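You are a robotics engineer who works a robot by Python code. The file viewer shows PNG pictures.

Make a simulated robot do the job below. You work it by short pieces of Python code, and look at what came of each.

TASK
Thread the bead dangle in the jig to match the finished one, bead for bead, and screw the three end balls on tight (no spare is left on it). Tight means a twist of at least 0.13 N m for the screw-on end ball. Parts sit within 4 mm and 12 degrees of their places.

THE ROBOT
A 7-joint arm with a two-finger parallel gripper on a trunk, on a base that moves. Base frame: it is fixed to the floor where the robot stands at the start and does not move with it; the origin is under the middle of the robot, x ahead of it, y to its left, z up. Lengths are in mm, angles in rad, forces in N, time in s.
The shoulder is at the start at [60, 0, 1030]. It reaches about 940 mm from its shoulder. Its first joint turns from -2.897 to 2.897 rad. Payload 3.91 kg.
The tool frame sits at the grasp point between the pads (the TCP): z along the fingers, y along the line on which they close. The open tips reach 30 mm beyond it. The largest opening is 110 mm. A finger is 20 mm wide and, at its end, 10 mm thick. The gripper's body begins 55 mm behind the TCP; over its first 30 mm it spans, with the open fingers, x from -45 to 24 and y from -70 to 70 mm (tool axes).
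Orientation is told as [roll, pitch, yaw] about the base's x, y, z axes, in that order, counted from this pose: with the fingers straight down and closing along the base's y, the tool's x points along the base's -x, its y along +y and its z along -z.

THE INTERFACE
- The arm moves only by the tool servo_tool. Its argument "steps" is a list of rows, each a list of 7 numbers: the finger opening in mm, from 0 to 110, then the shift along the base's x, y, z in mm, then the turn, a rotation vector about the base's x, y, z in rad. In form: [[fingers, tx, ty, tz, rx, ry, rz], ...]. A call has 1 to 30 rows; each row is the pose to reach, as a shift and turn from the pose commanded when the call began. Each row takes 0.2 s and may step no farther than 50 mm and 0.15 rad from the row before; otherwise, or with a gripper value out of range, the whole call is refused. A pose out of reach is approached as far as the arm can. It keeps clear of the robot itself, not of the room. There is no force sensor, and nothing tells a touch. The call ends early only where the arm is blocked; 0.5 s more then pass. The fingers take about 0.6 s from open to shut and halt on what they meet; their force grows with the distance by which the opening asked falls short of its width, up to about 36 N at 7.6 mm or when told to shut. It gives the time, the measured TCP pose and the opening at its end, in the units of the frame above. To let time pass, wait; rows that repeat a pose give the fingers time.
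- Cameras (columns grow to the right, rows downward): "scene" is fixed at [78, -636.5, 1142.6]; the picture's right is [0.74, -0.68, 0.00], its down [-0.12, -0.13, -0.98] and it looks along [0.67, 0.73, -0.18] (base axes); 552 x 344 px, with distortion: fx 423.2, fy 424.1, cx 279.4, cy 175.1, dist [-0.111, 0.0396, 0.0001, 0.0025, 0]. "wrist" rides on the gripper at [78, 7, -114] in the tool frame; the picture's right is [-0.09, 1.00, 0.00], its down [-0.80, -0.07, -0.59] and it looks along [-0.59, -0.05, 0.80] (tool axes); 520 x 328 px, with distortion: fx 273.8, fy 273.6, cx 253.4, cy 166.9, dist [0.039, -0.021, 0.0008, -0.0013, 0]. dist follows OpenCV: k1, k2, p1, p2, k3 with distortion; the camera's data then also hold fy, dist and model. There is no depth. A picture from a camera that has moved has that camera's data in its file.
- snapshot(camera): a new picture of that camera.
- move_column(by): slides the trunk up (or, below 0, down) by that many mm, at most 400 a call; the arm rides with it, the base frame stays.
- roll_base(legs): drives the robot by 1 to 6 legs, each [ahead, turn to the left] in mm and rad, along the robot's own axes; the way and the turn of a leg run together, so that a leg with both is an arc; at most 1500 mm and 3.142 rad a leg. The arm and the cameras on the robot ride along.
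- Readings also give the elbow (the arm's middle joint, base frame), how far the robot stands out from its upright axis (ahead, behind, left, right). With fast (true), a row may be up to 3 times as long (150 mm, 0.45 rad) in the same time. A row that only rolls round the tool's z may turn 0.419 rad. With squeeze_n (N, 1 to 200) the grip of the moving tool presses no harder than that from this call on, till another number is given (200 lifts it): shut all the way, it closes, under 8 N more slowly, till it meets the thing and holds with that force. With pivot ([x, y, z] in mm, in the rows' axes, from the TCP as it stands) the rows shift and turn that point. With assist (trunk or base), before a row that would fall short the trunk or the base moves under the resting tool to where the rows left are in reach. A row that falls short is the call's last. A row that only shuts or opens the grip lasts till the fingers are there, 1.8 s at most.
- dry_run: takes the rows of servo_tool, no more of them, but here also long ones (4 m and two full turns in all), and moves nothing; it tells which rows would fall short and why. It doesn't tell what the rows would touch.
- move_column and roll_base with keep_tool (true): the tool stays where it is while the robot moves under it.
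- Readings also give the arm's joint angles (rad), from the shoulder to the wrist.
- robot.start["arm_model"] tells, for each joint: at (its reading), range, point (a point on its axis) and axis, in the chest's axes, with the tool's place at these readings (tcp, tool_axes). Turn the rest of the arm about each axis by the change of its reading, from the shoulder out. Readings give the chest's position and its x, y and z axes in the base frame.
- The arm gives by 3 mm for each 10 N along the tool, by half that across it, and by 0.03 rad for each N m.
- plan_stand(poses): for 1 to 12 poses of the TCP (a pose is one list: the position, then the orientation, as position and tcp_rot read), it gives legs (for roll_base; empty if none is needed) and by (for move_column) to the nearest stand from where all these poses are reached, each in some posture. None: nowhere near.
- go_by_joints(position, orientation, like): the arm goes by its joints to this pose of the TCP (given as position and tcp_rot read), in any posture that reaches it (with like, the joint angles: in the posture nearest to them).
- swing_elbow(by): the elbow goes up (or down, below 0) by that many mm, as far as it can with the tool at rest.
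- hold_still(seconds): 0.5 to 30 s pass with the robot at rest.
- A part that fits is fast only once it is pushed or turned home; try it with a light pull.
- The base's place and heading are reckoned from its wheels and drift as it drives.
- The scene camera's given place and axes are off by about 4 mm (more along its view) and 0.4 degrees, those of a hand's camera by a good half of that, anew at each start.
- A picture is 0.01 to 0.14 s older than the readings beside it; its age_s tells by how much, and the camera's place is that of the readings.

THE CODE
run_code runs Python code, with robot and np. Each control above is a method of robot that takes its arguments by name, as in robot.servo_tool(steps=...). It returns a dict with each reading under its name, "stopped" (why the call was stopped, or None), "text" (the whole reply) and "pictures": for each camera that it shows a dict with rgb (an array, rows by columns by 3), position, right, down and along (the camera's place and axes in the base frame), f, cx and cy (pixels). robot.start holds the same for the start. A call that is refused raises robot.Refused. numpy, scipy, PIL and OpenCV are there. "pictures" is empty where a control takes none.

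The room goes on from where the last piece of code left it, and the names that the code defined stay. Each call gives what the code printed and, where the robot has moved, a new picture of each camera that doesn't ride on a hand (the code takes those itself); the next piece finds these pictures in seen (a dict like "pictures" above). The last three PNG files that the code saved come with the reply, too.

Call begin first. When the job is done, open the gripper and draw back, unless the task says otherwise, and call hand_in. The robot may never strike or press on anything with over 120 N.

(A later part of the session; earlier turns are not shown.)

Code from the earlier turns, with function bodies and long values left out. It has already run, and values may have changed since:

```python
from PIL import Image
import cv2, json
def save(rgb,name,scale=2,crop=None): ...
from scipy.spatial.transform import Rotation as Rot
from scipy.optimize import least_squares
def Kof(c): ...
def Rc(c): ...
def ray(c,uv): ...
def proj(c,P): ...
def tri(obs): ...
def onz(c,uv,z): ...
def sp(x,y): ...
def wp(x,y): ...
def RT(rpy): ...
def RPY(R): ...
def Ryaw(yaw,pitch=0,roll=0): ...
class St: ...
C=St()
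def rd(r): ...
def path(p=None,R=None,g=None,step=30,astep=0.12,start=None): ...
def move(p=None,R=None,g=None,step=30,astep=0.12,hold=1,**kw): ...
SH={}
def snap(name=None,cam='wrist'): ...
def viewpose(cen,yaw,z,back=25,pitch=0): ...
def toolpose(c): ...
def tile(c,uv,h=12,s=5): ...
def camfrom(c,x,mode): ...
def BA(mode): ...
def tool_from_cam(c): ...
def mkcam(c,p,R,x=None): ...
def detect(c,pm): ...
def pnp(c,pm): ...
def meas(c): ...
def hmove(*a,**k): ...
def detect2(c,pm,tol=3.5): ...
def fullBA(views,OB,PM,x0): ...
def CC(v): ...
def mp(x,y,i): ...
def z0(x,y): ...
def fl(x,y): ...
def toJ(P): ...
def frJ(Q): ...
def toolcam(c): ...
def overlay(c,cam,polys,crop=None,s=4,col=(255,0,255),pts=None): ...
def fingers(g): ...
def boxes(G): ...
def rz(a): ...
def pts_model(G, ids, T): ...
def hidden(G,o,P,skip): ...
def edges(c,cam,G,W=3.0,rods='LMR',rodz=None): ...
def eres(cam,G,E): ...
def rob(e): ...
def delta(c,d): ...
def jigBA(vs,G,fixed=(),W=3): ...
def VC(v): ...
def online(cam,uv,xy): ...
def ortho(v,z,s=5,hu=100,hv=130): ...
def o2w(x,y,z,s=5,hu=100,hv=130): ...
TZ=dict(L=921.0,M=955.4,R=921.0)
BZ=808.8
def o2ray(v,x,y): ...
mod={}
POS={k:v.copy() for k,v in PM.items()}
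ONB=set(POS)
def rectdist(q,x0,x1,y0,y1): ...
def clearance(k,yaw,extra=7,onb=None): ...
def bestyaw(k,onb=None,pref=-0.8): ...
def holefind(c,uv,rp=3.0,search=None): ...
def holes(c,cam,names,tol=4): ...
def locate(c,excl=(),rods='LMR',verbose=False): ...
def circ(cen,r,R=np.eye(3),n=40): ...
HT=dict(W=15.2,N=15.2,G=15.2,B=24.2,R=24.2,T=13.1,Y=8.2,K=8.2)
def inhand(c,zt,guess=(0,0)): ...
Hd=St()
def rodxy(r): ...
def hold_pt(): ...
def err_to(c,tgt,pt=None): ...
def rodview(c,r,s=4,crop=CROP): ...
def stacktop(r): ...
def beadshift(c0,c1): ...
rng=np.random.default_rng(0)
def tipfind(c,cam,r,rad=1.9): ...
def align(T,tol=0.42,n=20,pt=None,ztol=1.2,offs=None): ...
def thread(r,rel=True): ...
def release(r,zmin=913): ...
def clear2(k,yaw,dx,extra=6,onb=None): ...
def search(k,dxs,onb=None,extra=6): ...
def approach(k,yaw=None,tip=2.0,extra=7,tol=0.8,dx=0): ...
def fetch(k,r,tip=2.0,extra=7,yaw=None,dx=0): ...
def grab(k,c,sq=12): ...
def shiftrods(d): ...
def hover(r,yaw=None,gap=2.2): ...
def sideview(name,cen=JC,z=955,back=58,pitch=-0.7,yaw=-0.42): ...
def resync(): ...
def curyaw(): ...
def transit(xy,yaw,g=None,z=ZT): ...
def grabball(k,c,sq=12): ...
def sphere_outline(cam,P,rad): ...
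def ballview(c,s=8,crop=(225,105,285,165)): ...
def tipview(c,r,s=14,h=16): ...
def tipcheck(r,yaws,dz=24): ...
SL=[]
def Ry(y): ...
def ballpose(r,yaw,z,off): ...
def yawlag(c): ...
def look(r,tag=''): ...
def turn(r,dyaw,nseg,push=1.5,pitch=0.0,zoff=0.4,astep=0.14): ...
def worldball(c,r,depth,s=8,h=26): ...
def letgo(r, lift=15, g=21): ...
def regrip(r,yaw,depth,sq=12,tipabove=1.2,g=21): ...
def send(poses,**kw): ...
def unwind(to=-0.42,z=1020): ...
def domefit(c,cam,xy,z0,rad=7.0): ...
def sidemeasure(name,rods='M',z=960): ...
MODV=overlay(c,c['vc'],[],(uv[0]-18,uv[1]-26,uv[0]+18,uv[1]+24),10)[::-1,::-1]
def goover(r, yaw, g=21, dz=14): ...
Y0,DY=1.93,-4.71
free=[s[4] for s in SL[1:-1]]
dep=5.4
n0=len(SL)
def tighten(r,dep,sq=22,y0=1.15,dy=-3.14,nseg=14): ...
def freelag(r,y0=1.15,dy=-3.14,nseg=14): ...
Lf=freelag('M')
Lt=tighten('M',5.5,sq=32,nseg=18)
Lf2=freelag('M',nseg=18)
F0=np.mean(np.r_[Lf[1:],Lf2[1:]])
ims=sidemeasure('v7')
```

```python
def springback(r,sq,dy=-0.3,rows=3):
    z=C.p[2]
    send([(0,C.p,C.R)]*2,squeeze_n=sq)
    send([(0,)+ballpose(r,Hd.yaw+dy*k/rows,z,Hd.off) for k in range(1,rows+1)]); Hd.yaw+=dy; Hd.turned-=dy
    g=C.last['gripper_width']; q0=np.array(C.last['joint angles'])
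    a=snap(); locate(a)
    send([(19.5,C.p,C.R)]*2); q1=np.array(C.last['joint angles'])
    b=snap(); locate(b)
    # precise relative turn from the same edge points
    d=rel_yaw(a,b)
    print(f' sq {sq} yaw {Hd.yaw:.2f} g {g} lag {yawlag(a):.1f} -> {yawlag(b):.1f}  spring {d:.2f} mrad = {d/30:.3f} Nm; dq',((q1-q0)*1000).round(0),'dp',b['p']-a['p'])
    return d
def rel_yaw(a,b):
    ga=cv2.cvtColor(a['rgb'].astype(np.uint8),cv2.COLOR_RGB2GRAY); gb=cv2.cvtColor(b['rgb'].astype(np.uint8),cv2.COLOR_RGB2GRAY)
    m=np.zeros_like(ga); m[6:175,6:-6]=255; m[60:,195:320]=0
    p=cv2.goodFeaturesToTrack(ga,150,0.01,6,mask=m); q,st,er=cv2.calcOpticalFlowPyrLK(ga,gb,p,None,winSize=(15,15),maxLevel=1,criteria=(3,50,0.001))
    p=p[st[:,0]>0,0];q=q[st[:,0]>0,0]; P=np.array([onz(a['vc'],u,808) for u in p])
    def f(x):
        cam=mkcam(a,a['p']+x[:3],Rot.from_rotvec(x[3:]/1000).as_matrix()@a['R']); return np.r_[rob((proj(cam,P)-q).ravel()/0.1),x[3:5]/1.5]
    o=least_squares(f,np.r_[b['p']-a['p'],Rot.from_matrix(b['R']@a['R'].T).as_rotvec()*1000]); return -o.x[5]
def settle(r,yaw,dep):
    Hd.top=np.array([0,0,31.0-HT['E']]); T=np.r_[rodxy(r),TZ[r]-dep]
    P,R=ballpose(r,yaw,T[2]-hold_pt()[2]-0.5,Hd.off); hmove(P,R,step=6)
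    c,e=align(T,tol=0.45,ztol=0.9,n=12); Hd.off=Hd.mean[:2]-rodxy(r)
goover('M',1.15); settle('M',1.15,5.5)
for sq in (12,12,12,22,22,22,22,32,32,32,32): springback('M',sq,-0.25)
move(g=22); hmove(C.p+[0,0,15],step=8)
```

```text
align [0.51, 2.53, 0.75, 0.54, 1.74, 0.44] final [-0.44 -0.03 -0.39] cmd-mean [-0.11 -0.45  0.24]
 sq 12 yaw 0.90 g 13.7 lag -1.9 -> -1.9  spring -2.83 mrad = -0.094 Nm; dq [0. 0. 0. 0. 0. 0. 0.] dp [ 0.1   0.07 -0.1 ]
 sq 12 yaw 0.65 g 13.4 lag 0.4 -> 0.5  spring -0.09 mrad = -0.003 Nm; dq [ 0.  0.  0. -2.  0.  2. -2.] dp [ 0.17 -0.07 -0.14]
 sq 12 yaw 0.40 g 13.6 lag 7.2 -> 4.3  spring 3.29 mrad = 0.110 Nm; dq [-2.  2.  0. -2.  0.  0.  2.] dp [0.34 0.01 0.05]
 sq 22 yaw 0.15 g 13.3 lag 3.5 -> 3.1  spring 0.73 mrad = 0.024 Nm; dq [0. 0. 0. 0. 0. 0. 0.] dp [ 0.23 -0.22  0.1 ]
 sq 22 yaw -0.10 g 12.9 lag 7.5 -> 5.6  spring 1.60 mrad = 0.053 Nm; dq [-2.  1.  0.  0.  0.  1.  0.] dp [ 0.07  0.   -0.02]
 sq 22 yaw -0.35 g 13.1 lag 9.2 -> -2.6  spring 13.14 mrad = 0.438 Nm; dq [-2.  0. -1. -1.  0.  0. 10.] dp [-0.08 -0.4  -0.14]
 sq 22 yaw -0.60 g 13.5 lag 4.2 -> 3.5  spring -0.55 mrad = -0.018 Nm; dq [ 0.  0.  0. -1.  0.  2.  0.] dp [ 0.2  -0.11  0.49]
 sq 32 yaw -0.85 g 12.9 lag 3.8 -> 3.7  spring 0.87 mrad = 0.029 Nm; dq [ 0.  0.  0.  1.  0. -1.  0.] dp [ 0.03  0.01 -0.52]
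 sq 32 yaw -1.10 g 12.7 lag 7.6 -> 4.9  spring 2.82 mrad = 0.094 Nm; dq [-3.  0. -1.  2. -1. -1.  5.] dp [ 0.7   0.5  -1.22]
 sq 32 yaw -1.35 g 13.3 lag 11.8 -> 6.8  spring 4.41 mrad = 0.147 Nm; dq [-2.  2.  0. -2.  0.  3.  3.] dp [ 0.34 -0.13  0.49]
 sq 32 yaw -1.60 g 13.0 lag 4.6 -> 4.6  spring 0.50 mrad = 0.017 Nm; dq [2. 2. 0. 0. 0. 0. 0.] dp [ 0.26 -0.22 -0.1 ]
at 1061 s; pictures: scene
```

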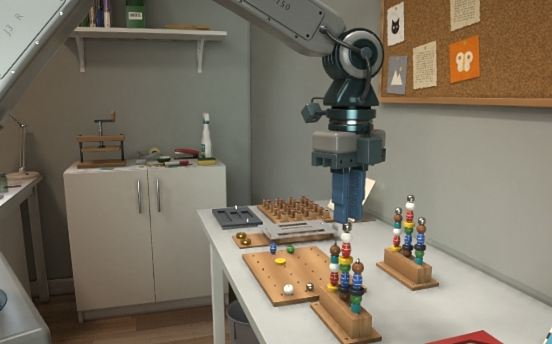

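```python
STEPS=-rng.uniform(0.12,0.2,20)
def backto(r,y0,g=21):
    n=int(np.ceil(abs(y0-Hd.yaw)/0.3)); z=C.p[2]
    if n: send([(g,)+ballpose(r,Hd.yaw+(y0-Hd.yaw)*k/n,z,Hd.off) for k in range(1,n+1)])
    Hd.yaw=y0
def lagrun(r,g,z,steps):
    L=[];G=[];E=[]
    for d in steps:
        send([(g,)+ballpose(r,Hd.yaw+d*k/2,z,Hd.off) for k in (1,2)]); Hd.yaw+=d
        c=snap(); e=err_to(c,np.r_[rodxy(r),TZ[r]]); L.append(yawlag(c)); G.append(C.last['gripper_width']); E.append(e)
        if g==0: Hd.off=Hd.off+0.1*e[:2]
    L=np.array(L);E=np.array(E); print(' free' if g else ' grip',L.round(0),'mean',L[1:].mean().round(2),'+-',(L[1:].std()/np.sqrt(len(L)-1)).round(2))
    if g==0: print('   g',G,'\n   lat max',np.hypot(E[:,0],E[:,1]).max().round(1),'depth',E[:,2].round(1))
    return L[1:].mean()
def tighten(r,dep,sq=36,y0=1.15,steps=None,tipabove=1.0):
    steps=STEPS if steps is None else steps
    backto(r,y0); f1=lagrun(r,21,C.p[2],steps)
    regrip(r,y0,dep,sq=sq,tipabove=tipabove); t=lagrun(r,0,Hd.mean[2]-0.5,steps)
    move(g=21,hold=2); hmove(C.p+[0,0,15],step=8)
    backto(r,y0); f2=lagrun(r,21,C.p[2],steps)
    print(' torque about',round((t-(f1+f2)/2)/30,3),'Nm')
tighten('M',5.5)
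```

```text
free [ 0.  2.  6.  5.  1.  2.  2. -1.  2.  3.  7. -0.  2.  2.  7.  0. -0. -0.  6.  5.] mean 2.58 +- 0.57
  align [1.44, 1.53, 0.51, 1.18, 0.76, 0.79, 0.28] final [ 0.08  0.27 -0.24] cmd-mean [-0.01 -0.04  0.03]
 ball bottom in hand [-0.15  0.2  31.31] g 12.8
 grip [13.  8.  6. 13.  9.  4.  4.  9.  6.  3.  9.  5.  9.  7.  5.  8.  4.  6.  6. 10.] mean 6.98 +- 0.58
   g [13.3, 12.8, 12.7, 12.8, 13.0, 13.1, 13.1, 12.9, 12.9, 13.0, 13.1, 12.9, 12.9, 12.7, 12.9, 13.0, 12.9, 12.6, 12.7, 12.8] 
   lat max 1.2 depth [4.8 5.2 5.2 4.9 4.9 5.4 5.8 5.5 5.2 5.4 5.5 5.7 5.6 6.  5.  5.6 5.5 5.8 5.3 6.2]
 free [-0.  2.  2.  3.  2.  2. -1.  3. -2.  2. -1.  3.  4. -1.  4.  3.  1. -0.  5.  6.] mean 2.03 +- 0.51
 torque about 0.156 Nm
at 1127 s; pictures: scene
```

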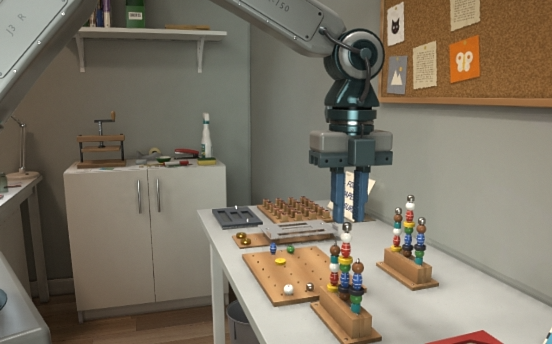

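```python
regrip('M',-0.42,5.5,sq=12,tipabove=3.0); c0=Hd.c; z0=c0['p'][2]; zc=C.p[2]; print('start true-cmd',c0['p']-C.p)
for i in range(9):
    hmove(C.p+[0,0,-1.0],step=0.5); c=snap(); locate(c); print('cmd',round(C.p[2]-zc,1),'true',round(c['p'][2]-z0,2),'true-cmd',round(c['p'][2]-C.p[2],2),C.last['gripper_width'])
    if c['p'][2]-z0<-2.5: break
hmove([C.p[0],C.p[1],c['p'][2]-1.2]); move(g=21,hold=2); hmove(C.p+[0,0,18],step=8)
```

```text
STOPPED/SHORT 19.609672104724833 0.019719387405694615 time: 1131.9
position: [553.8, -261.9, 936.2]
tcp_rot: [0.008, -0.018, -0.421]
gripper_width: 20.8
joint angles: [0.63, 0.651, 0.201, 1.58, -0.141, 0.913, 0.033]
elbow: [275.7, -147.5, 1315.8]
joints allow a turn about the tool's z of: [3.84, -3.665]
trunk travel left (down, up): [-486.0, 124.0]
robot x, y, heading: [-2.0, 0.3, 0.0]
stands out: [606.0, 250.0, 258.0, 324.0]
chest position: [-2.5, 0.9, 1041.0]
chest axes: [[1.0, -0.0002, 0.0026], [0.0002, 1.0, -0.0011], [-0.0026, 0.0011, 1.0]]
Traceback (most recent call last):
  File "code11", line 6, in hmove
    r=move(*a,hold=2,**k); return r
  File "code3", line 33, in move
    return send(ps,**kw)
  File "code60", line 9, in send
    return _send(ch,**kw)
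  File "code53", line 13, in send
    print('STOPPED/SHORT',dp,da,r['text']); resync(); raise RuntimeError('stopped')
                                                      ^^^^^^^^^^^^^^^^^^^^^^^^^^^^^
RuntimeError: stopped
at 1132 s; pictures: scene
```

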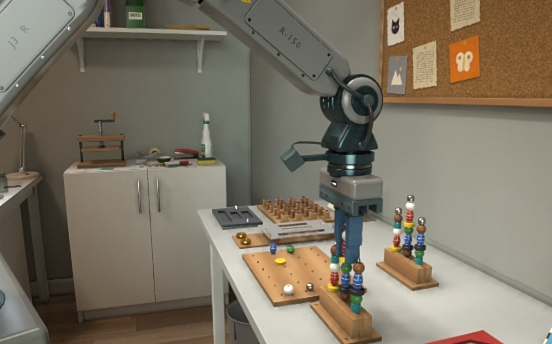

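```python
cbad=snap(); save(cbad['rgb'],'w2.png',4,(150,40,360,210))
Pc,Rc_=ballpose('M',-0.42,TZ['M']-5.5-hold_pt()[2]-0.5,Hd.off); print(Pc,C.p)
C.p=Pc; C.R=Rc_
rows=[[21,0,0,float(z),0,0,0] for z in (8,16,24,30,36,42,50,60,70,80,90,100,100,100)]
r=robot.servo_tool(steps=rows); C.last=r; C.p=C.p+[0,0,100]; print(r['text']); c=snap(); locate(c,verbose=True); print(Rot.from_matrix(c['R']@C.R.T).as_rotvec()*1000)
save(c['rgb'],'w.png',4,(150,20,360,190))
```

```text
[ 553.46 -261.39  916.6 ] [ 554.7  -262.18  936.99]
time: 1134.8
position: [553.1, -262.7, 1019.8]
tcp_rot: [0.0, -0.001, -0.42]
gripper_width: 20.8
joint angles: [0.627, 0.55, 0.201, 1.491, -0.117, 1.112, 0.014]
elbow: [251.7, -129.2, 1343.3]
joints allow a turn about the tool's z of: [3.84, -3.665]
trunk travel left (down, up): [-486.0, 124.0]
robot x, y, heading: [-2.0, 0.3, 0.0]
stands out: [606.0, 250.0, 258.0, 324.0]
chest position: [0.7, 0.5, 1040.7]
chest axes: [[1.0, -0.0001, -0.0001], [0.0001, 1.0, 0.0001], [0.0001, -0.0001, 1.0]]
  locate: edges 135 holes 0 d [ 0.28 -0.34 -0.43 -0.38 -0.01  0.37] sd [0.17 0.18 0.31] true-cmd [ 0.06 -1.89  2.56]
[-0.54 -1.09  1.22]
at 1135 s; pictures: scene, w2.png, w.png
```

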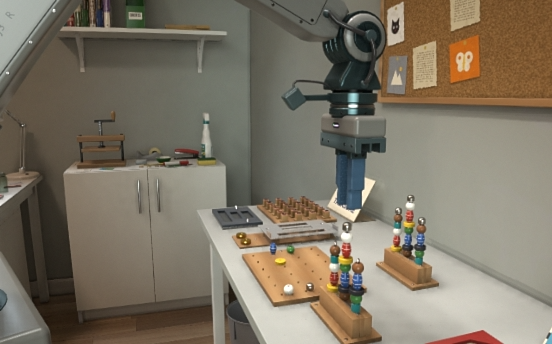

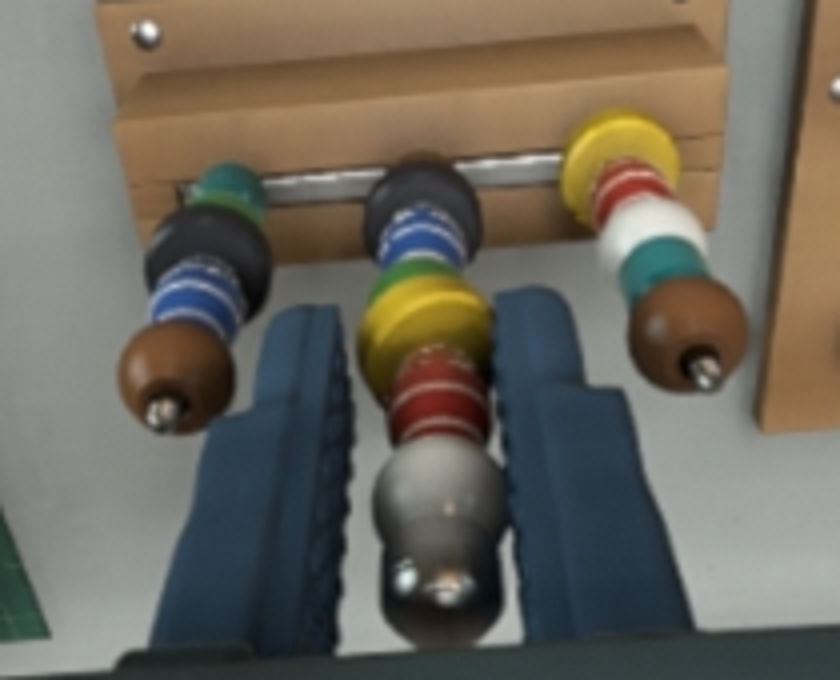

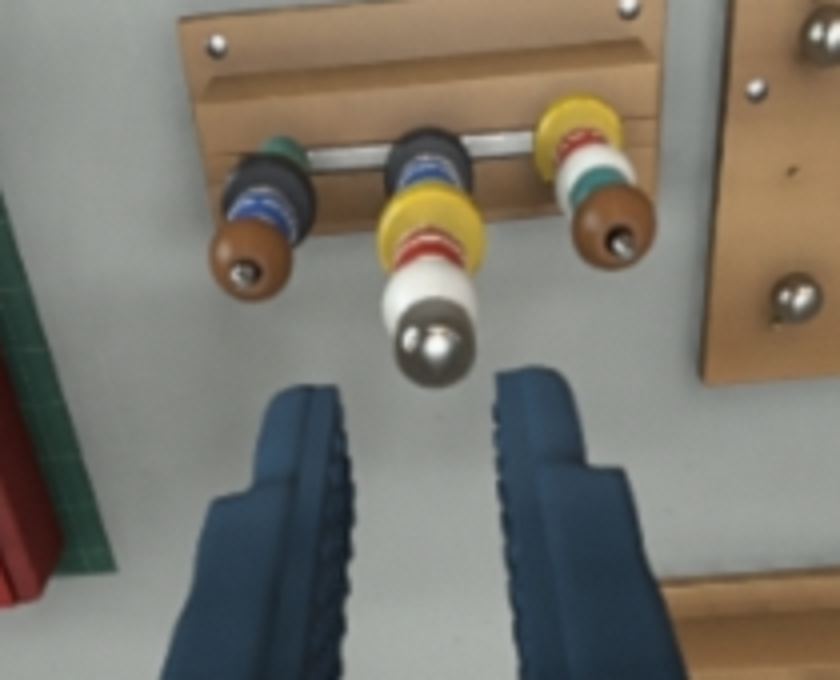

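```python
def ballpose(r,yaw,z,off):
    assert z>TZ[r]+30-9.0, ('too low',z)
    R=Ry(yaw); P=np.r_[rodxy(r)+off,0]-R@np.r_[hold_pt()[:2],0]; P[2]=z; return P,R
def regrip(r,yaw,depth,sq=12,tipabove=1.2,g=21):
    Hd.top=np.array([0,0,30+tipabove-HT['E']]); Hd.h=HT['E']
    n=int(np.ceil(abs(yaw-Hd.yaw)/0.3)); ps=[(g,)+ballpose(r,Hd.yaw+(yaw-Hd.yaw)*k/n,C.p[2],Hd.off) for k in range(1,n+1)]
    if n: send(ps+[ps[-1]])
    Hd.yaw=yaw
    T=np.r_[rodxy(r),TZ[r]-depth]
    P,R=ballpose(r,yaw,T[2]+hold_pt()[2]-0.5,Hd.off); hmove(P,R,step=5)
    c,e=align(T,tol=0.45,ztol=0.9,n=12); Hd.off=Hd.mean[:2]-rodxy(r); Hd.pre=c
    send([(0,C.p,C.R)]*2,squeeze_n=sq); c=snap(); locate(c); q=(T-c['p'])@c['R']; print(' ball bottom in hand',q,'g',C.last['gripper_width'])
    Hd.top=np.array([q[0],0,q[2]-HT['E']]); Hd.c=c
    return c
del settle
Hd.yaw=-0.42
ims=sidemeasure('v8')
a=np.array(Image.fromarray(SH['v7']['rgb'][::-1,::-1].astype(np.uint8)).crop((190,135,340,328)).resize((675,868),Image.BICUBIC))
b=np.array(Image.fromarray(SH['v8']['rgb'][::-1,::-1].astype(np.uint8)).crop((190,135,340,328)).resize((675,868),Image.BICUBIC))
save(np.hstack([a,b]),'w.png',1)
```

```text
locate: edges 87 holes 0 d [-0.46  0.03 -0.23  0.1   0.25  0.06] sd [0.26 0.17 0.21] true-cmd [ 0.88 -0.5   2.02]
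 side M top above tip (np.float64(8.32), array([0.29, 0.61]), np.float64(7.06), 41)
at 1142 s; pictures: scene, w.png
```

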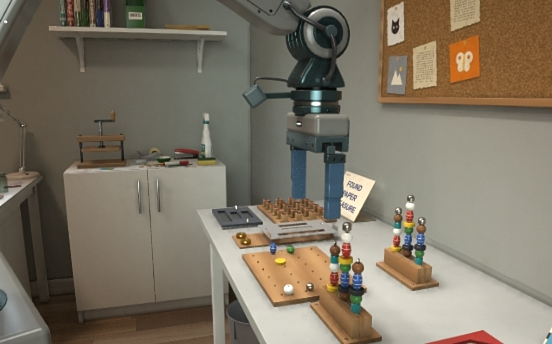

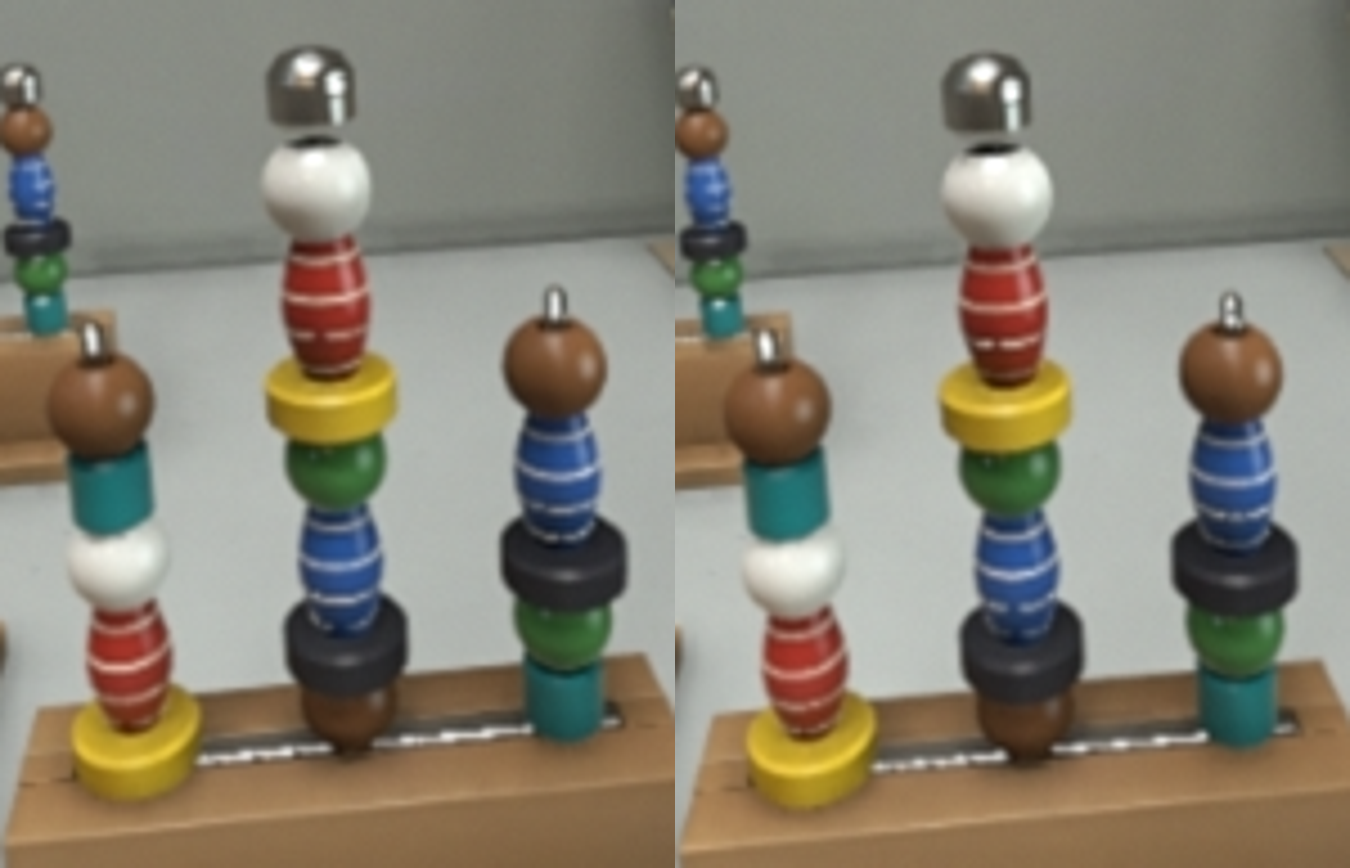

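```python
shiftrods([0.25,0.55])
goover('M',1.15)
regrip('M',1.15,5.5,sq=10,tipabove=3.0); c0=Hd.c; z0=c0['p'][2]; zc=C.p[2]; print('start true-cmd',c0['p']-C.p)
for i in range(7):
    try: hmove(C.p+[0,0,-1.0],step=0.5)
    except RuntimeError: break
    c=snap(); locate(c); print('cmd',round(C.p[2]-zc,1),'true',round(c['p'][2]-z0,2),'true-cmd',round(c['p'][2]-C.p[2],2),C.last['gripper_width'])
    if c['p'][2]-z0<-2.5 or c['p'][2]-C.p[2]>5.2: break
hmove([C.p[0],C.p[1],c['p'][2]-1.2]); move(g=21,hold=2); hmove(C.p+[0,0,18],step=8)
```

```text
align [0.08] final [ 0.07 -0.04  0.28] cmd-mean [-0.07  0.04 -0.28]
 ball bottom in hand [ 0.08  0.12 32.69] g 13.4
start true-cmd [ 1.18 -0.1   0.19]
cmd -1.0 true -0.03 true-cmd 1.16 13.4
cmd -2.0 true -0.06 true-cmd 2.14 13.4
cmd -3.0 true -0.11 true-cmd 3.08 13.4
cmd -4.0 true -0.12 true-cmd 4.08 13.4
cmd -5.0 true -0.98 true-cmd 4.22 13.5
cmd -6.0 true -1.8 true-cmd 4.4 13.9
cmd -7.0 true -3.87 true-cmd 3.32 13.8
at 1157 s; pictures: scene
```

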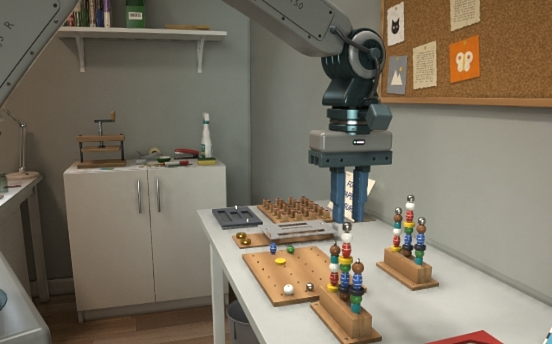

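```python
ZT=1018
transit.__defaults__=(None,ZT)
unwind(to=-1.0)
def approach2(k,yaw,tip,g,tol=0.55,ztol=0.5):
    print(k,clear2(k,yaw,0,g-14))
    T=np.r_[POS[k][:2],BZ+tip+30]
    offs=[np.array([-0.6,0.3,-0.8])]*2; log=[]
    transit(T[:2]+offs[0][:2],yaw,g)
    def look(dz):
        c=snap(); p,R=locate(c); e=T+[0,0,dz]-(p+R@[0,0,25]+[0,0,25]); offs.append(C.p+e-T-[0,0,dz]); log.append(e.round(1).tolist()); return c,e
    move(T+offs[0]+[0,0,70],step=20,hold=0); hmove(T+offs[0]+[0,0,33],step=9); look(33)
    hmove(T+np.mean(offs,0)+[0,0,4],step=8); look(4)
    hmove(T+np.mean(offs,0),step=2)
    for it in range(16):
        c,e=look(0)
        if np.hypot(*e[:2])<tol+0.02*it and abs(e[2])<ztol or it==15: break
        P=T+np.mean(offs[2:],0)
        if np.linalg.norm(P-C.p)<0.5: P=P+0.4*e+rng.normal(0,0.2,3)
        hmove(P)
    print(' approach',log)
    return c,e
for k in ('E2','E3'): POS[k][2]=BZ+HT['E']
c,e=approach2('E2',-1.8,4.3,26)
save(overlay(c,c['vc'],[sphere_outline(c['vc'],POS['E2']-[0,0,7],7)],(180,60,340,200),6),'w.png',1)
```

```text
E2 [ 7.14 -1.7  15.17 40.49]
 approach [[0.2, -0.2, -1.0], [1.1, 1.8, 0.3], [0.4, -0.3, -0.8], [-0.4, 0.3, 0.1]]
at 1169 s; pictures: scene, w.png
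```

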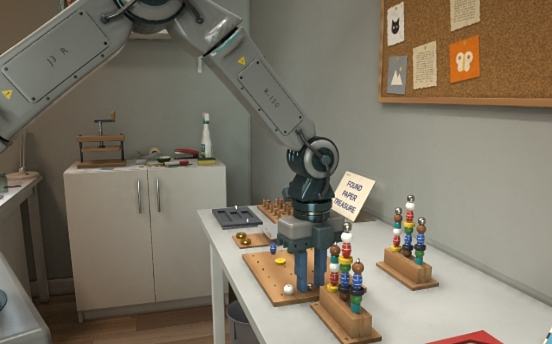

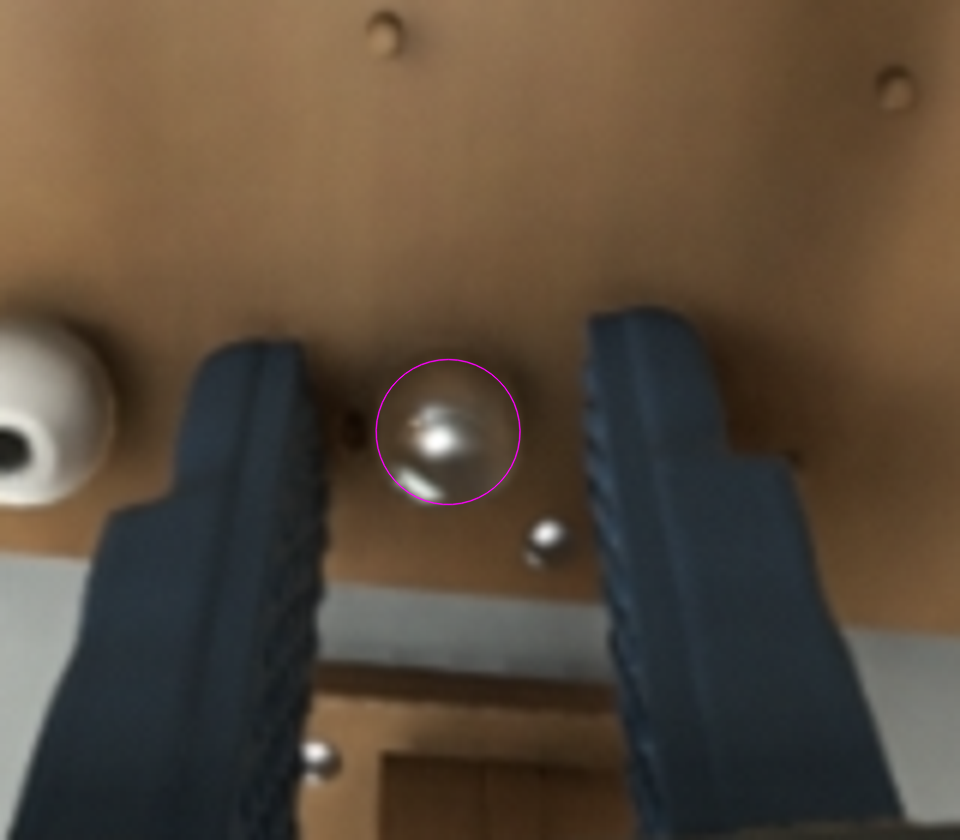

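```python
grabball('E2',c); a=np.hstack(Hd.ims)
save(a,'w.png',1)
assert 12.5<Hd.g<14.3
ims=tipcheck('R',(-2.0,-0.42,1.15),dz=62); ims.append(cv2.resize(ballview(snap()),(448,448)))
save(np.hstack(ims),'w2.png',0.8)
```

```text
top before [ 0.15 -0.42 20.18] closed [ 0.22  3.23 19.92] g 13.1
  locate: edges 50 holes 0 d [ 0.34 -0.48  0.04 -0.32 -0.23 -0.09] sd [0.22 0.32 0.38] true-cmd [ 2.04 -0.99  0.94]
  locate: edges 128 holes 0 d [ 0.51 -0.26 -0.1  -0.19 -0.29  0.05] sd [0.17 0.17 0.28] true-cmd [ 0.81 -1.39  0.96]
  locate: edges 107 holes 0 d [ 0.8  -0.16  0.03 -0.14 -0.52 -0.05] sd [0.17 0.2  0.32] true-cmd [ 0.52 -0.61  1.9 ]
at 1189 s; pictures: scene, w.png, w2.png
```

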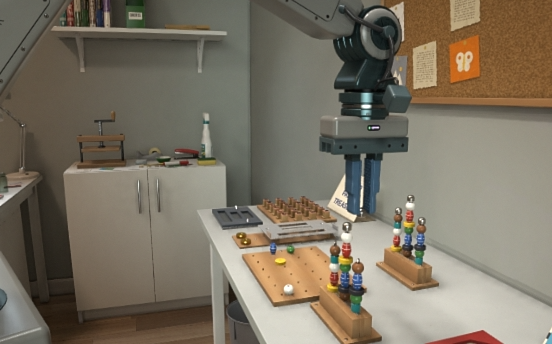

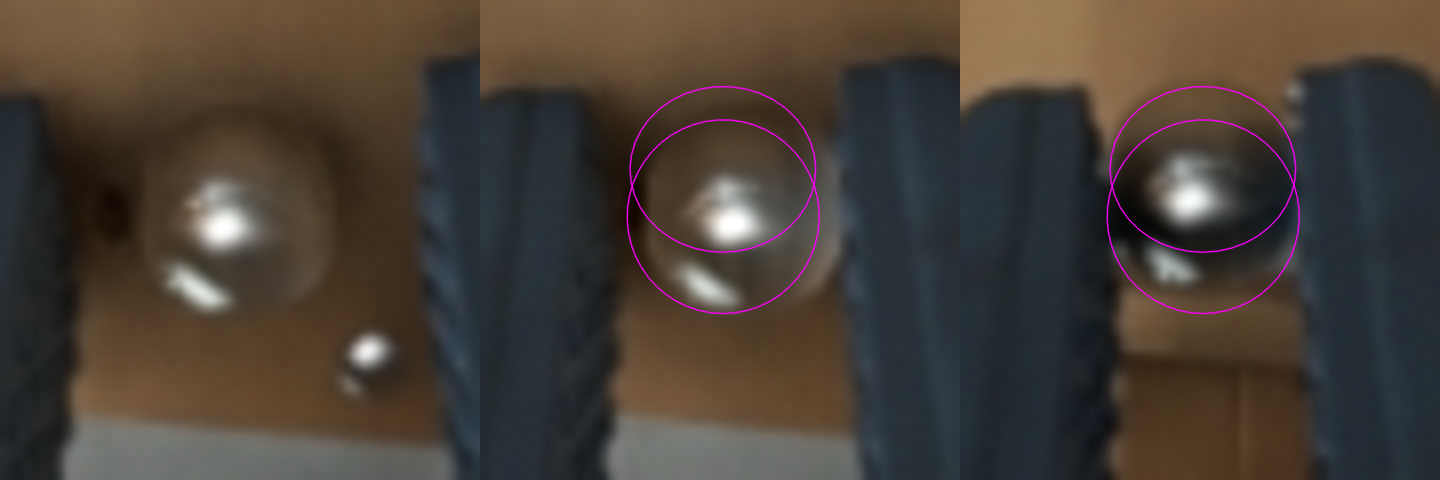

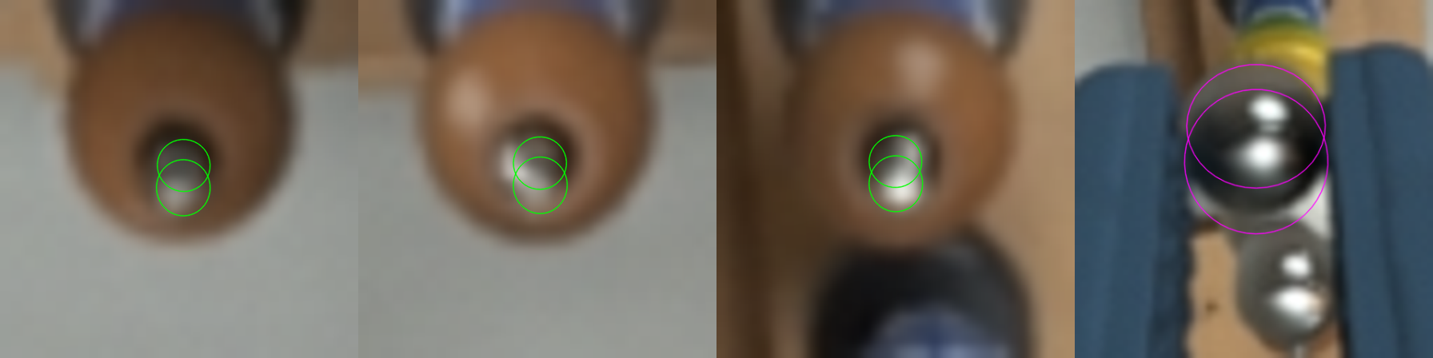

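```python
FREE=o2w(844,500,BZ); print(FREE)
transit(FREE[:2]+[-0.6,0.3],-0.42)
hmove([C.p[0],C.p[1],BZ+70],step=20); hmove([C.p[0],C.p[1],BZ+41],step=6); c0=snap(); locate(c0); print(c0['p']-C.p)
for i in range(10):
    hmove(C.p+[0,0,-1.0],step=0.5); c=snap(); locate(c); print('TCP over board',round(c['p'][2]-BZ,2),'true-cmd',c['p']-C.p,beadshift(c0,c),C.last['gripper_width'])
    if c['p'][2]-C.p[2]>2.4: break
save(np.hstack([ballview(c0),ballview(c)]),'w.png',1)
```

```text
[ 620.31 -113.85  808.8 ]
[ 0.79 -0.72 -0.49]
TCP over board 40.44 true-cmd [1.44 0.16 0.44] (array([0., 0.]), 1.0) 13.1
TCP over board 39.25 true-cmd [ 0.85 -0.7   0.25] (array([0., 0.]), 1.0) 13.1
TCP over board 39.33 true-cmd [ 0.87 -0.64  1.33] (array([0., 0.]), 1.0) 13.1
TCP over board 37.8 true-cmd [1.73 0.09 0.8 ] (array([0., 0.]), 1.0) 13.1
TCP over board 37.1 true-cmd [1.14 0.66 1.1 ] (array([0., 0.]), 1.0) 13.1
TCP over board 36.81 true-cmd [0.98 0.52 1.81] (array([0., 0.]), 0.99) 13.0
TCP over board 36.8 true-cmd [0.65 0.35 2.8 ] (array([0.  , 0.25]), 0.99) 13.0
at 1202 s; pictures: scene, w.png
```

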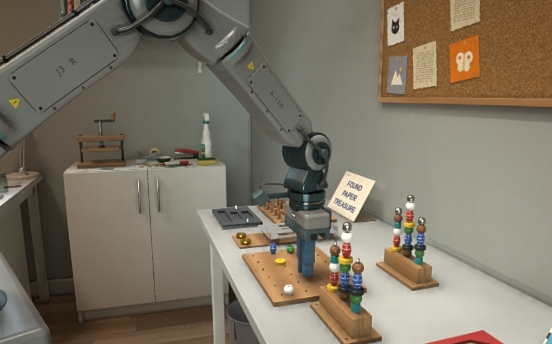

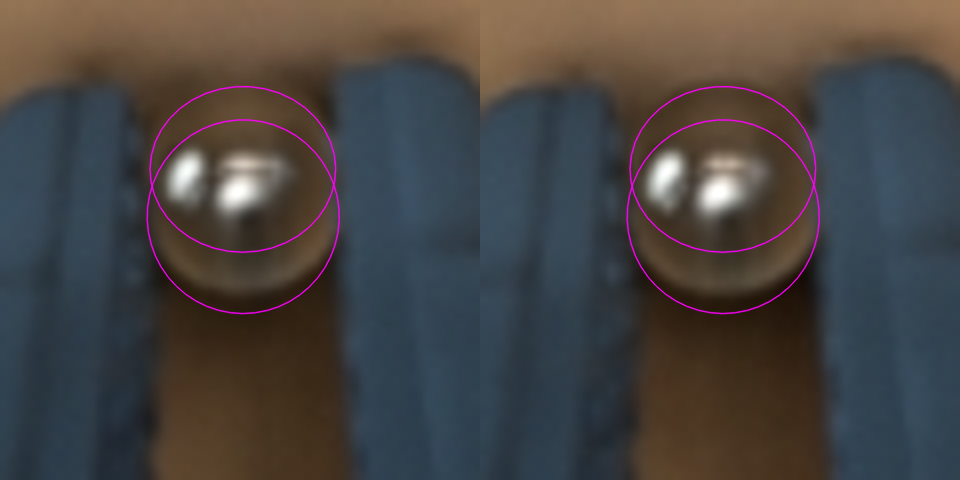

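```python
hmove(C.p+[0,0,1.3]); c=snap(); locate(c); POS['E2']=np.r_[(c['p']+c['R']@[0.2,0,30])[:2],BZ+14]; print(POS['E2'])
move(g=24,hold=2); move(C.p+[0,0,15],step=5,hold=0); ONB.add('E2')
def ballcheck(k,yaws,z=880):
    ims=[]
    for yaw in yaws:
        hmove([*POS[k][:2],z],Ryaw(yaw),g=30,step=20); c=snap(); locate(c,verbose=True); uv=proj(c['vc'],POS[k]-[0,0,7])[0].round().astype(int)
        ims.append(overlay(c,c['vc'],[sphere_outline(c['vc'],POS[k]-[0,0,7],7)],(uv[0]-20,uv[1]-20,uv[0]+20,uv[1]+20),12))
    return ims
print(np.linalg.norm(POS['E2'][:2]-rodxy('L')))
ims=ballcheck('E2',(-0.42,-1.2,-2.0)); save(np.hstack(ims),'w.png',1)
```

```text
[ 620.36 -113.17  822.8 ]
123.65874028553229
  locate: edges 135 holes 4 d [ 0.1  -0.31  0.25  0.19  0.08 -1.05] sd [0.08 0.09 0.09] true-cmd [ 0.02 -0.57  1.29]
  locate: edges 89 holes 1 d [ 0.2   0.24 -0.08  0.08  0.02  0.19] sd [0.11 0.17 0.15] true-cmd [ 1.44 -0.68  1.24]
  locate: edges 88 holes 0 d [ 0.23 -0.42 -0.32 -0.25 -0.02 -0.22] sd [0.12 0.18 0.14] true-cmd [-0.54 -1.36  1.38]
at 1209 s; pictures: scene, w.png
```

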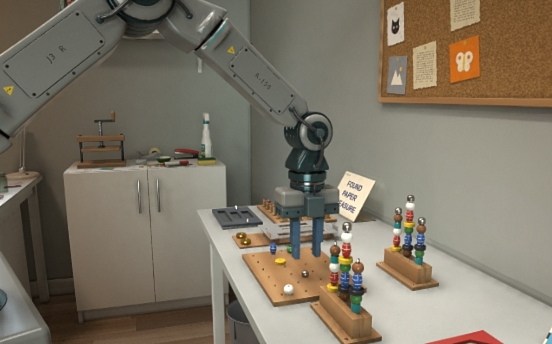

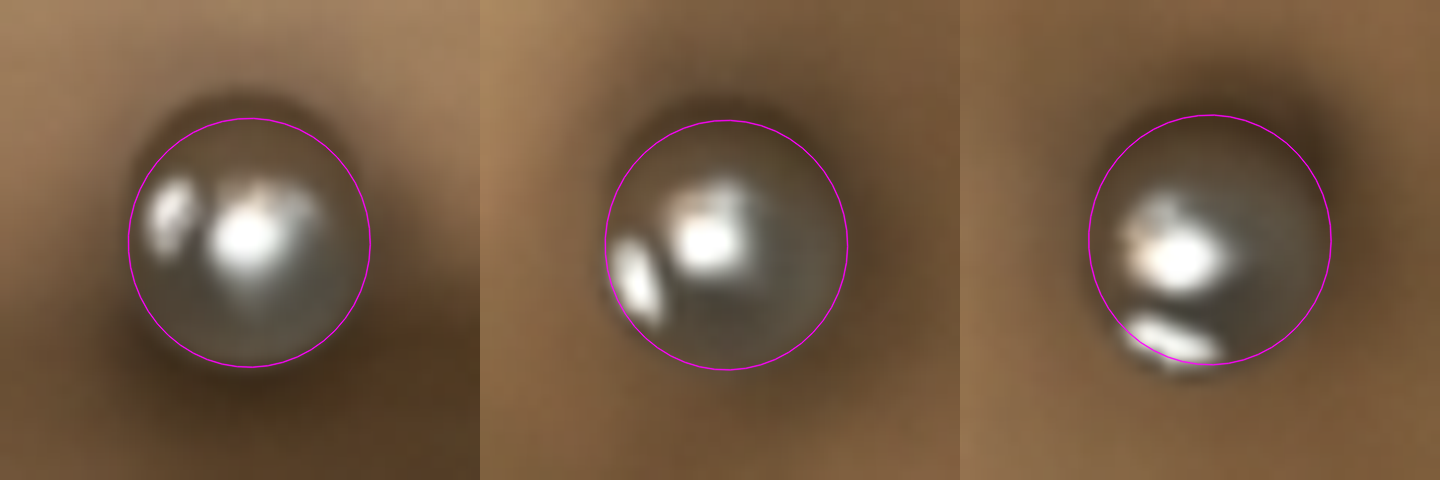

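```python
POS['E2'][:2]+=[-0.4,-0.15]
c,e=approach2('E2',-0.42,1.6,23,ztol=0.6); grabball('E2',c); a=np.hstack(Hd.ims); save(a,'w.png',1)
assert 12.8<Hd.g<14.3
# the earlier pictures put the right tip about 0.25 mm toward -v
shiftrods([-0.08,-0.2])
def balltotip(r,yaw):
    R=Ryaw(yaw); T=np.r_[rodxy(r),TZ[r]+2.0]; cmd=T-R@hold_pt()+[-0.9,0.7,-0.7]
    transit(cmd[:2],yaw); hmove(cmd+[0,0,20],step=15); c=snap(); locate(c,rods=''); im=tipview(c,r); e0=err_to(c,T+[0,0,20]); P=C.p+e0-[0,0,20]
    hmove(cmd,step=6); c,e=align(T,tol=0.35,offs=[P]); Hd.yaw=yaw; Hd.turned=0; Hd.c=c
    return np.hstack([im,cv2.resize(ballview(c),(448,448))])
save(balltotip('R',1.15),'w2.png',1)
```

```text
E2 [45.7   9.61 54.36 78.38]
 approach [[-0.8, 1.0, -0.0], [1.9, 0.0, 0.4], [0.1, -0.3, -0.0]]
 top before [-0.26 -0.22 17.65] closed [-0.3   0.3  17.47] g 13.4
  align [1.54, 0.92, 0.49, 0.5, 0.52, 0.64, 0.7, 1.18, 1.46, 0.28] final [ 0.17 -0.23  0.51] cmd-mean [-0.05  0.51 -0.23]
at 1235 s; pictures: scene, w.png, w2.png
```

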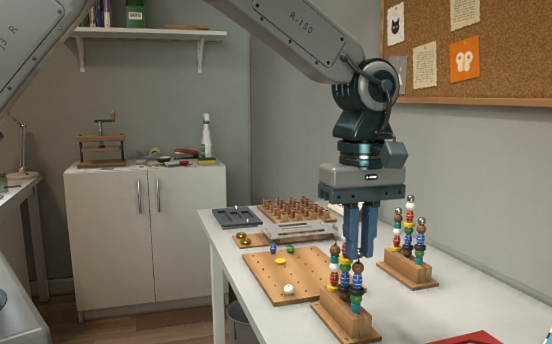

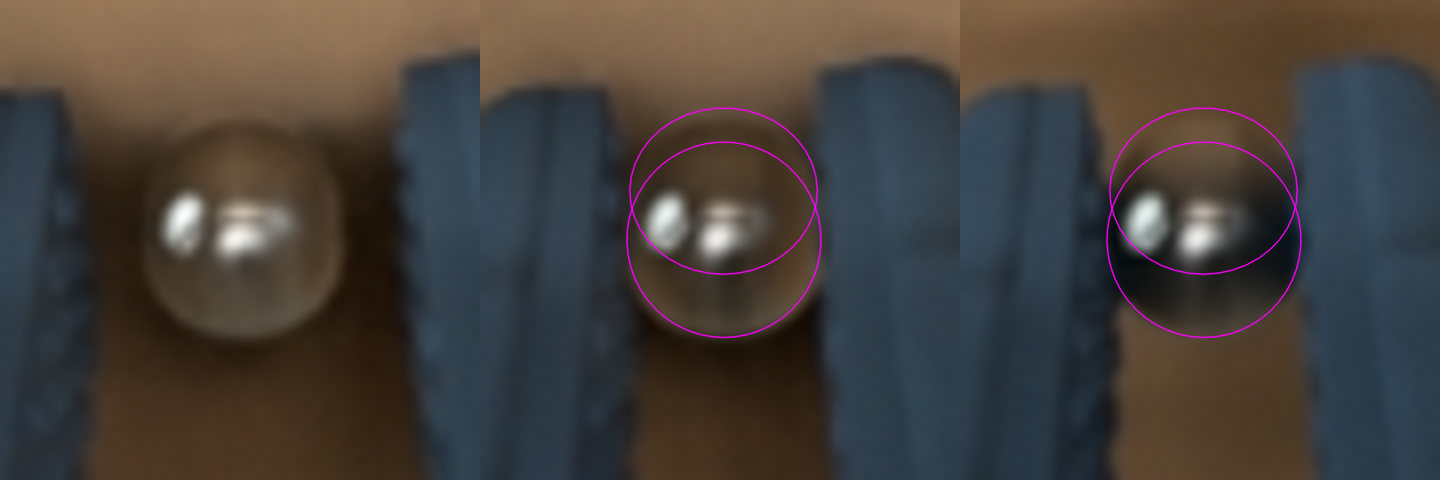

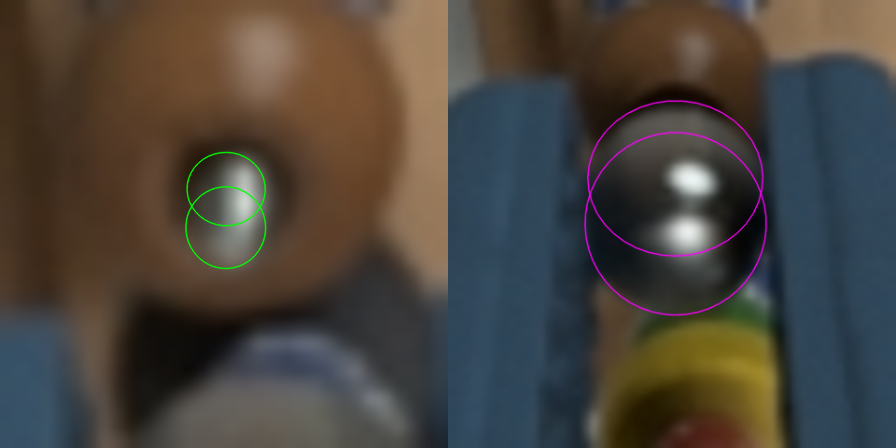

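```python
def seat(r):
    c0=Hd.c; z0c=C.p[2]; offs=list(Hd.offs)
    for i in range(7):
        hmove(C.p+[0,0,-1.2],step=0.6); c=snap(); e=err_to(c,np.r_[rodxy(r),TZ[r]]); print(i,'cmd dz',round(C.p[2]-z0c,2),'err/depth',e,'true-cmd',c['p']-C.p,'shift',beadshift(c0,c),C.last['gripper_width'])
        offs.append(C.p+e)
        if c['p'][2]-C.p[2]>2.6 and i>2: break
    Hd.off=(np.mean(offs,0)+C.R@hold_pt())[:2]-rodxy(r); Hd.c=c
    return e
e=seat('R')
if e[2]>1.3:
    c=turn('R',-3.93,6,pitch=0.7,push=1.5)
save(np.hstack([ballview(Hd.c)]),'w.png',1)
```

```text
0 cmd dz -1.2 err/depth [ 0.14  0.12 -0.72] true-cmd [ 0.74 -0.66  1.23] shift (array([0., 0.]), 1.0) 13.4
1 cmd dz -2.4 err/depth [ 0.92 -0.74 -0.09] true-cmd [-0.08  0.22  1.8 ] shift (array([0., 0.]), 1.0) 13.4
2 cmd dz -3.6 err/depth [-0.16  0.18  1.14] true-cmd [ 1.03 -0.69  1.77] shift (array([0., 0.]), 1.0) 13.4
3 cmd dz -4.8 err/depth [ 0.51 -0.29  2.46] true-cmd [ 0.36 -0.26  1.64] shift (array([0., 0.]), 0.99) 13.4
4 cmd dz -6.0 err/depth [-0.46  0.27  2.6 ] true-cmd [ 1.29 -0.82  2.7 ] shift (array([0., 0.]), 1.0) 13.4
 yaw 0.49 turned 0.66 lat [-0.31  0.41] depth 2.53 true-cmd [ 0.97 -0.56  2.05] lag 5.3 g 13.4 n 125
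 yaw -0.16 turned 1.31 lat [-0.51  0.92] depth 2.77 true-cmd [ 1.25 -1.35  1.73] lag 2.8 g 13.4 n 142
 yaw -0.82 turned 1.97 lat [0.55 0.64] depth 2.81 true-cmd [ 0.35 -1.31  1.94] lag 5.3 g 13.4 n 85
 yaw -1.47 turned 2.62 lat [0.62 0.77] depth 2.74 true-cmd [ 0.08 -1.82  2.05] lag -1.1 g 13.4 n 46
 yaw -2.12 turned 3.28 lat [1.19 0.79] depth 2.75 true-cmd [-0.73 -1.95  1.96] lag 1.1 g 13.4 n 40
 yaw -2.78 turned 3.93 lat [-0.   -0.26] depth 3.32 true-cmd [ 0.16 -1.26  1.4 ] lag 0.3 g 13.4 n 42
at 1249 s; pictures: scene, w.png
```

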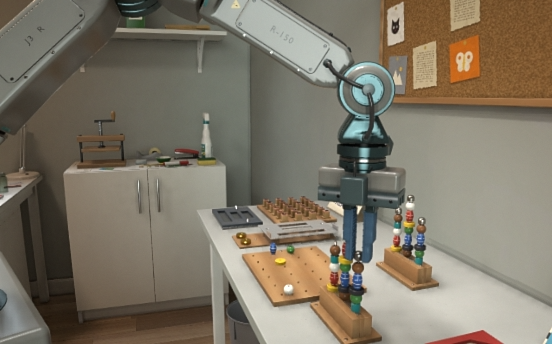

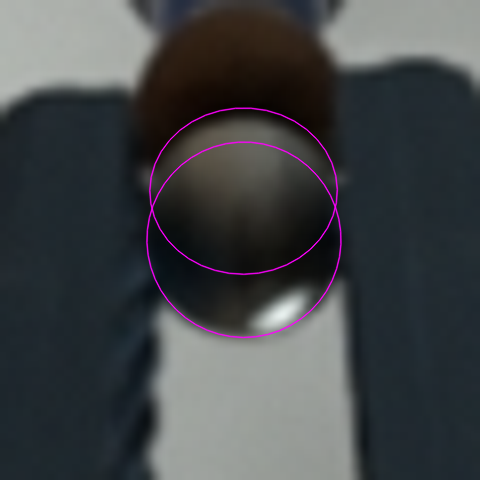

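```python
def letgo(r,g=21):
    hmove(C.p+[0,0,1.2]); move(g=g,hold=2); move(C.p+[0,0,16],step=8,hold=0); hmove([C.p[0],C.p[1],1006],step=20)
def goover(r,yaw,g=21):
    Hd.top=np.array([0,0,31.2-HT['E']]); Hd.h=HT['E']
    P,R=ballpose(r,Hd.yaw,1020,Hd.off); move(P,R,g=g,hold=0)
    n=int(np.ceil(abs(yaw-Hd.yaw)/0.3))
    if n: send([(g,)+ballpose(r,Hd.yaw+(yaw-Hd.yaw)*k/n,1020,Hd.off) for k in range(1,n+1)])
    Hd.yaw=yaw
    P,R=ballpose(r,yaw,1006,Hd.off); hmove(P,R,step=15)
def regrip(r,yaw,depth,sq=12,tipabove=1.2,g=21):
    assert C.p[2]>1000
    Hd.top=np.array([0,0,30+tipabove-HT['E']]); Hd.h=HT['E']
    n=int(np.ceil(abs(yaw-Hd.yaw)/0.3)); ps=[(g,)+ballpose(r,Hd.yaw+(yaw-Hd.yaw)*k/n,C.p[2],Hd.off) for k in range(1,n+1)]
    if n: send(ps+[ps[-1]])
    Hd.yaw=yaw
    T=np.r_[rodxy(r),TZ[r]-depth]; z=T[2]+hold_pt()[2]-0.8
    if C.p[2]>z+20: move(*ballpose(r,yaw,z+18,Hd.off),step=15,hold=0)
    hmove(*ballpose(r,yaw,z,Hd.off),step=5)
    c,e=align(T,tol=0.45,ztol=0.9,n=12); Hd.off=Hd.mean[:2]-rodxy(r); Hd.pre=c
    send([(0,C.p,C.R)]*2,squeeze_n=sq); c=snap(); locate(c); q=(T-c['p'])@c['R']; print(' ball bottom in hand',q,'g',C.last['gripper_width'])
    Hd.top=np.array([q[0],0,q[2]-HT['E']]); Hd.c=c
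    return c
letgo('R'); ims=sidemeasure('v9','MR')
c=SH['v1']; uv=proj(c['vc'],np.r_[mod['R'][0][:2],TZ['R']-4])[0].round().astype(int)
MODR=overlay(c,c['vc'],[],(uv[0]-18,uv[1]-26,uv[0]+18,uv[1]+24),10)[::-1,::-1]
save(np.hstack(ims+[MODR]),'w.png',1)
```

```text
locate: edges 87 holes 0 d [-0.03 -0.01 -0.28  0.17 -0.05 -0.18] sd [0.26 0.17 0.2 ] true-cmd [ 1.81 -2.67  1.11]
 side M top above tip (np.float64(8.64), array([0.25, 0.54]), np.float64(7.02), 41)
 side R top above tip (np.float64(11.21), array([0.16, 0.22]), np.float64(7.05), 41)
at 1263 s; pictures: scene, w.png
```

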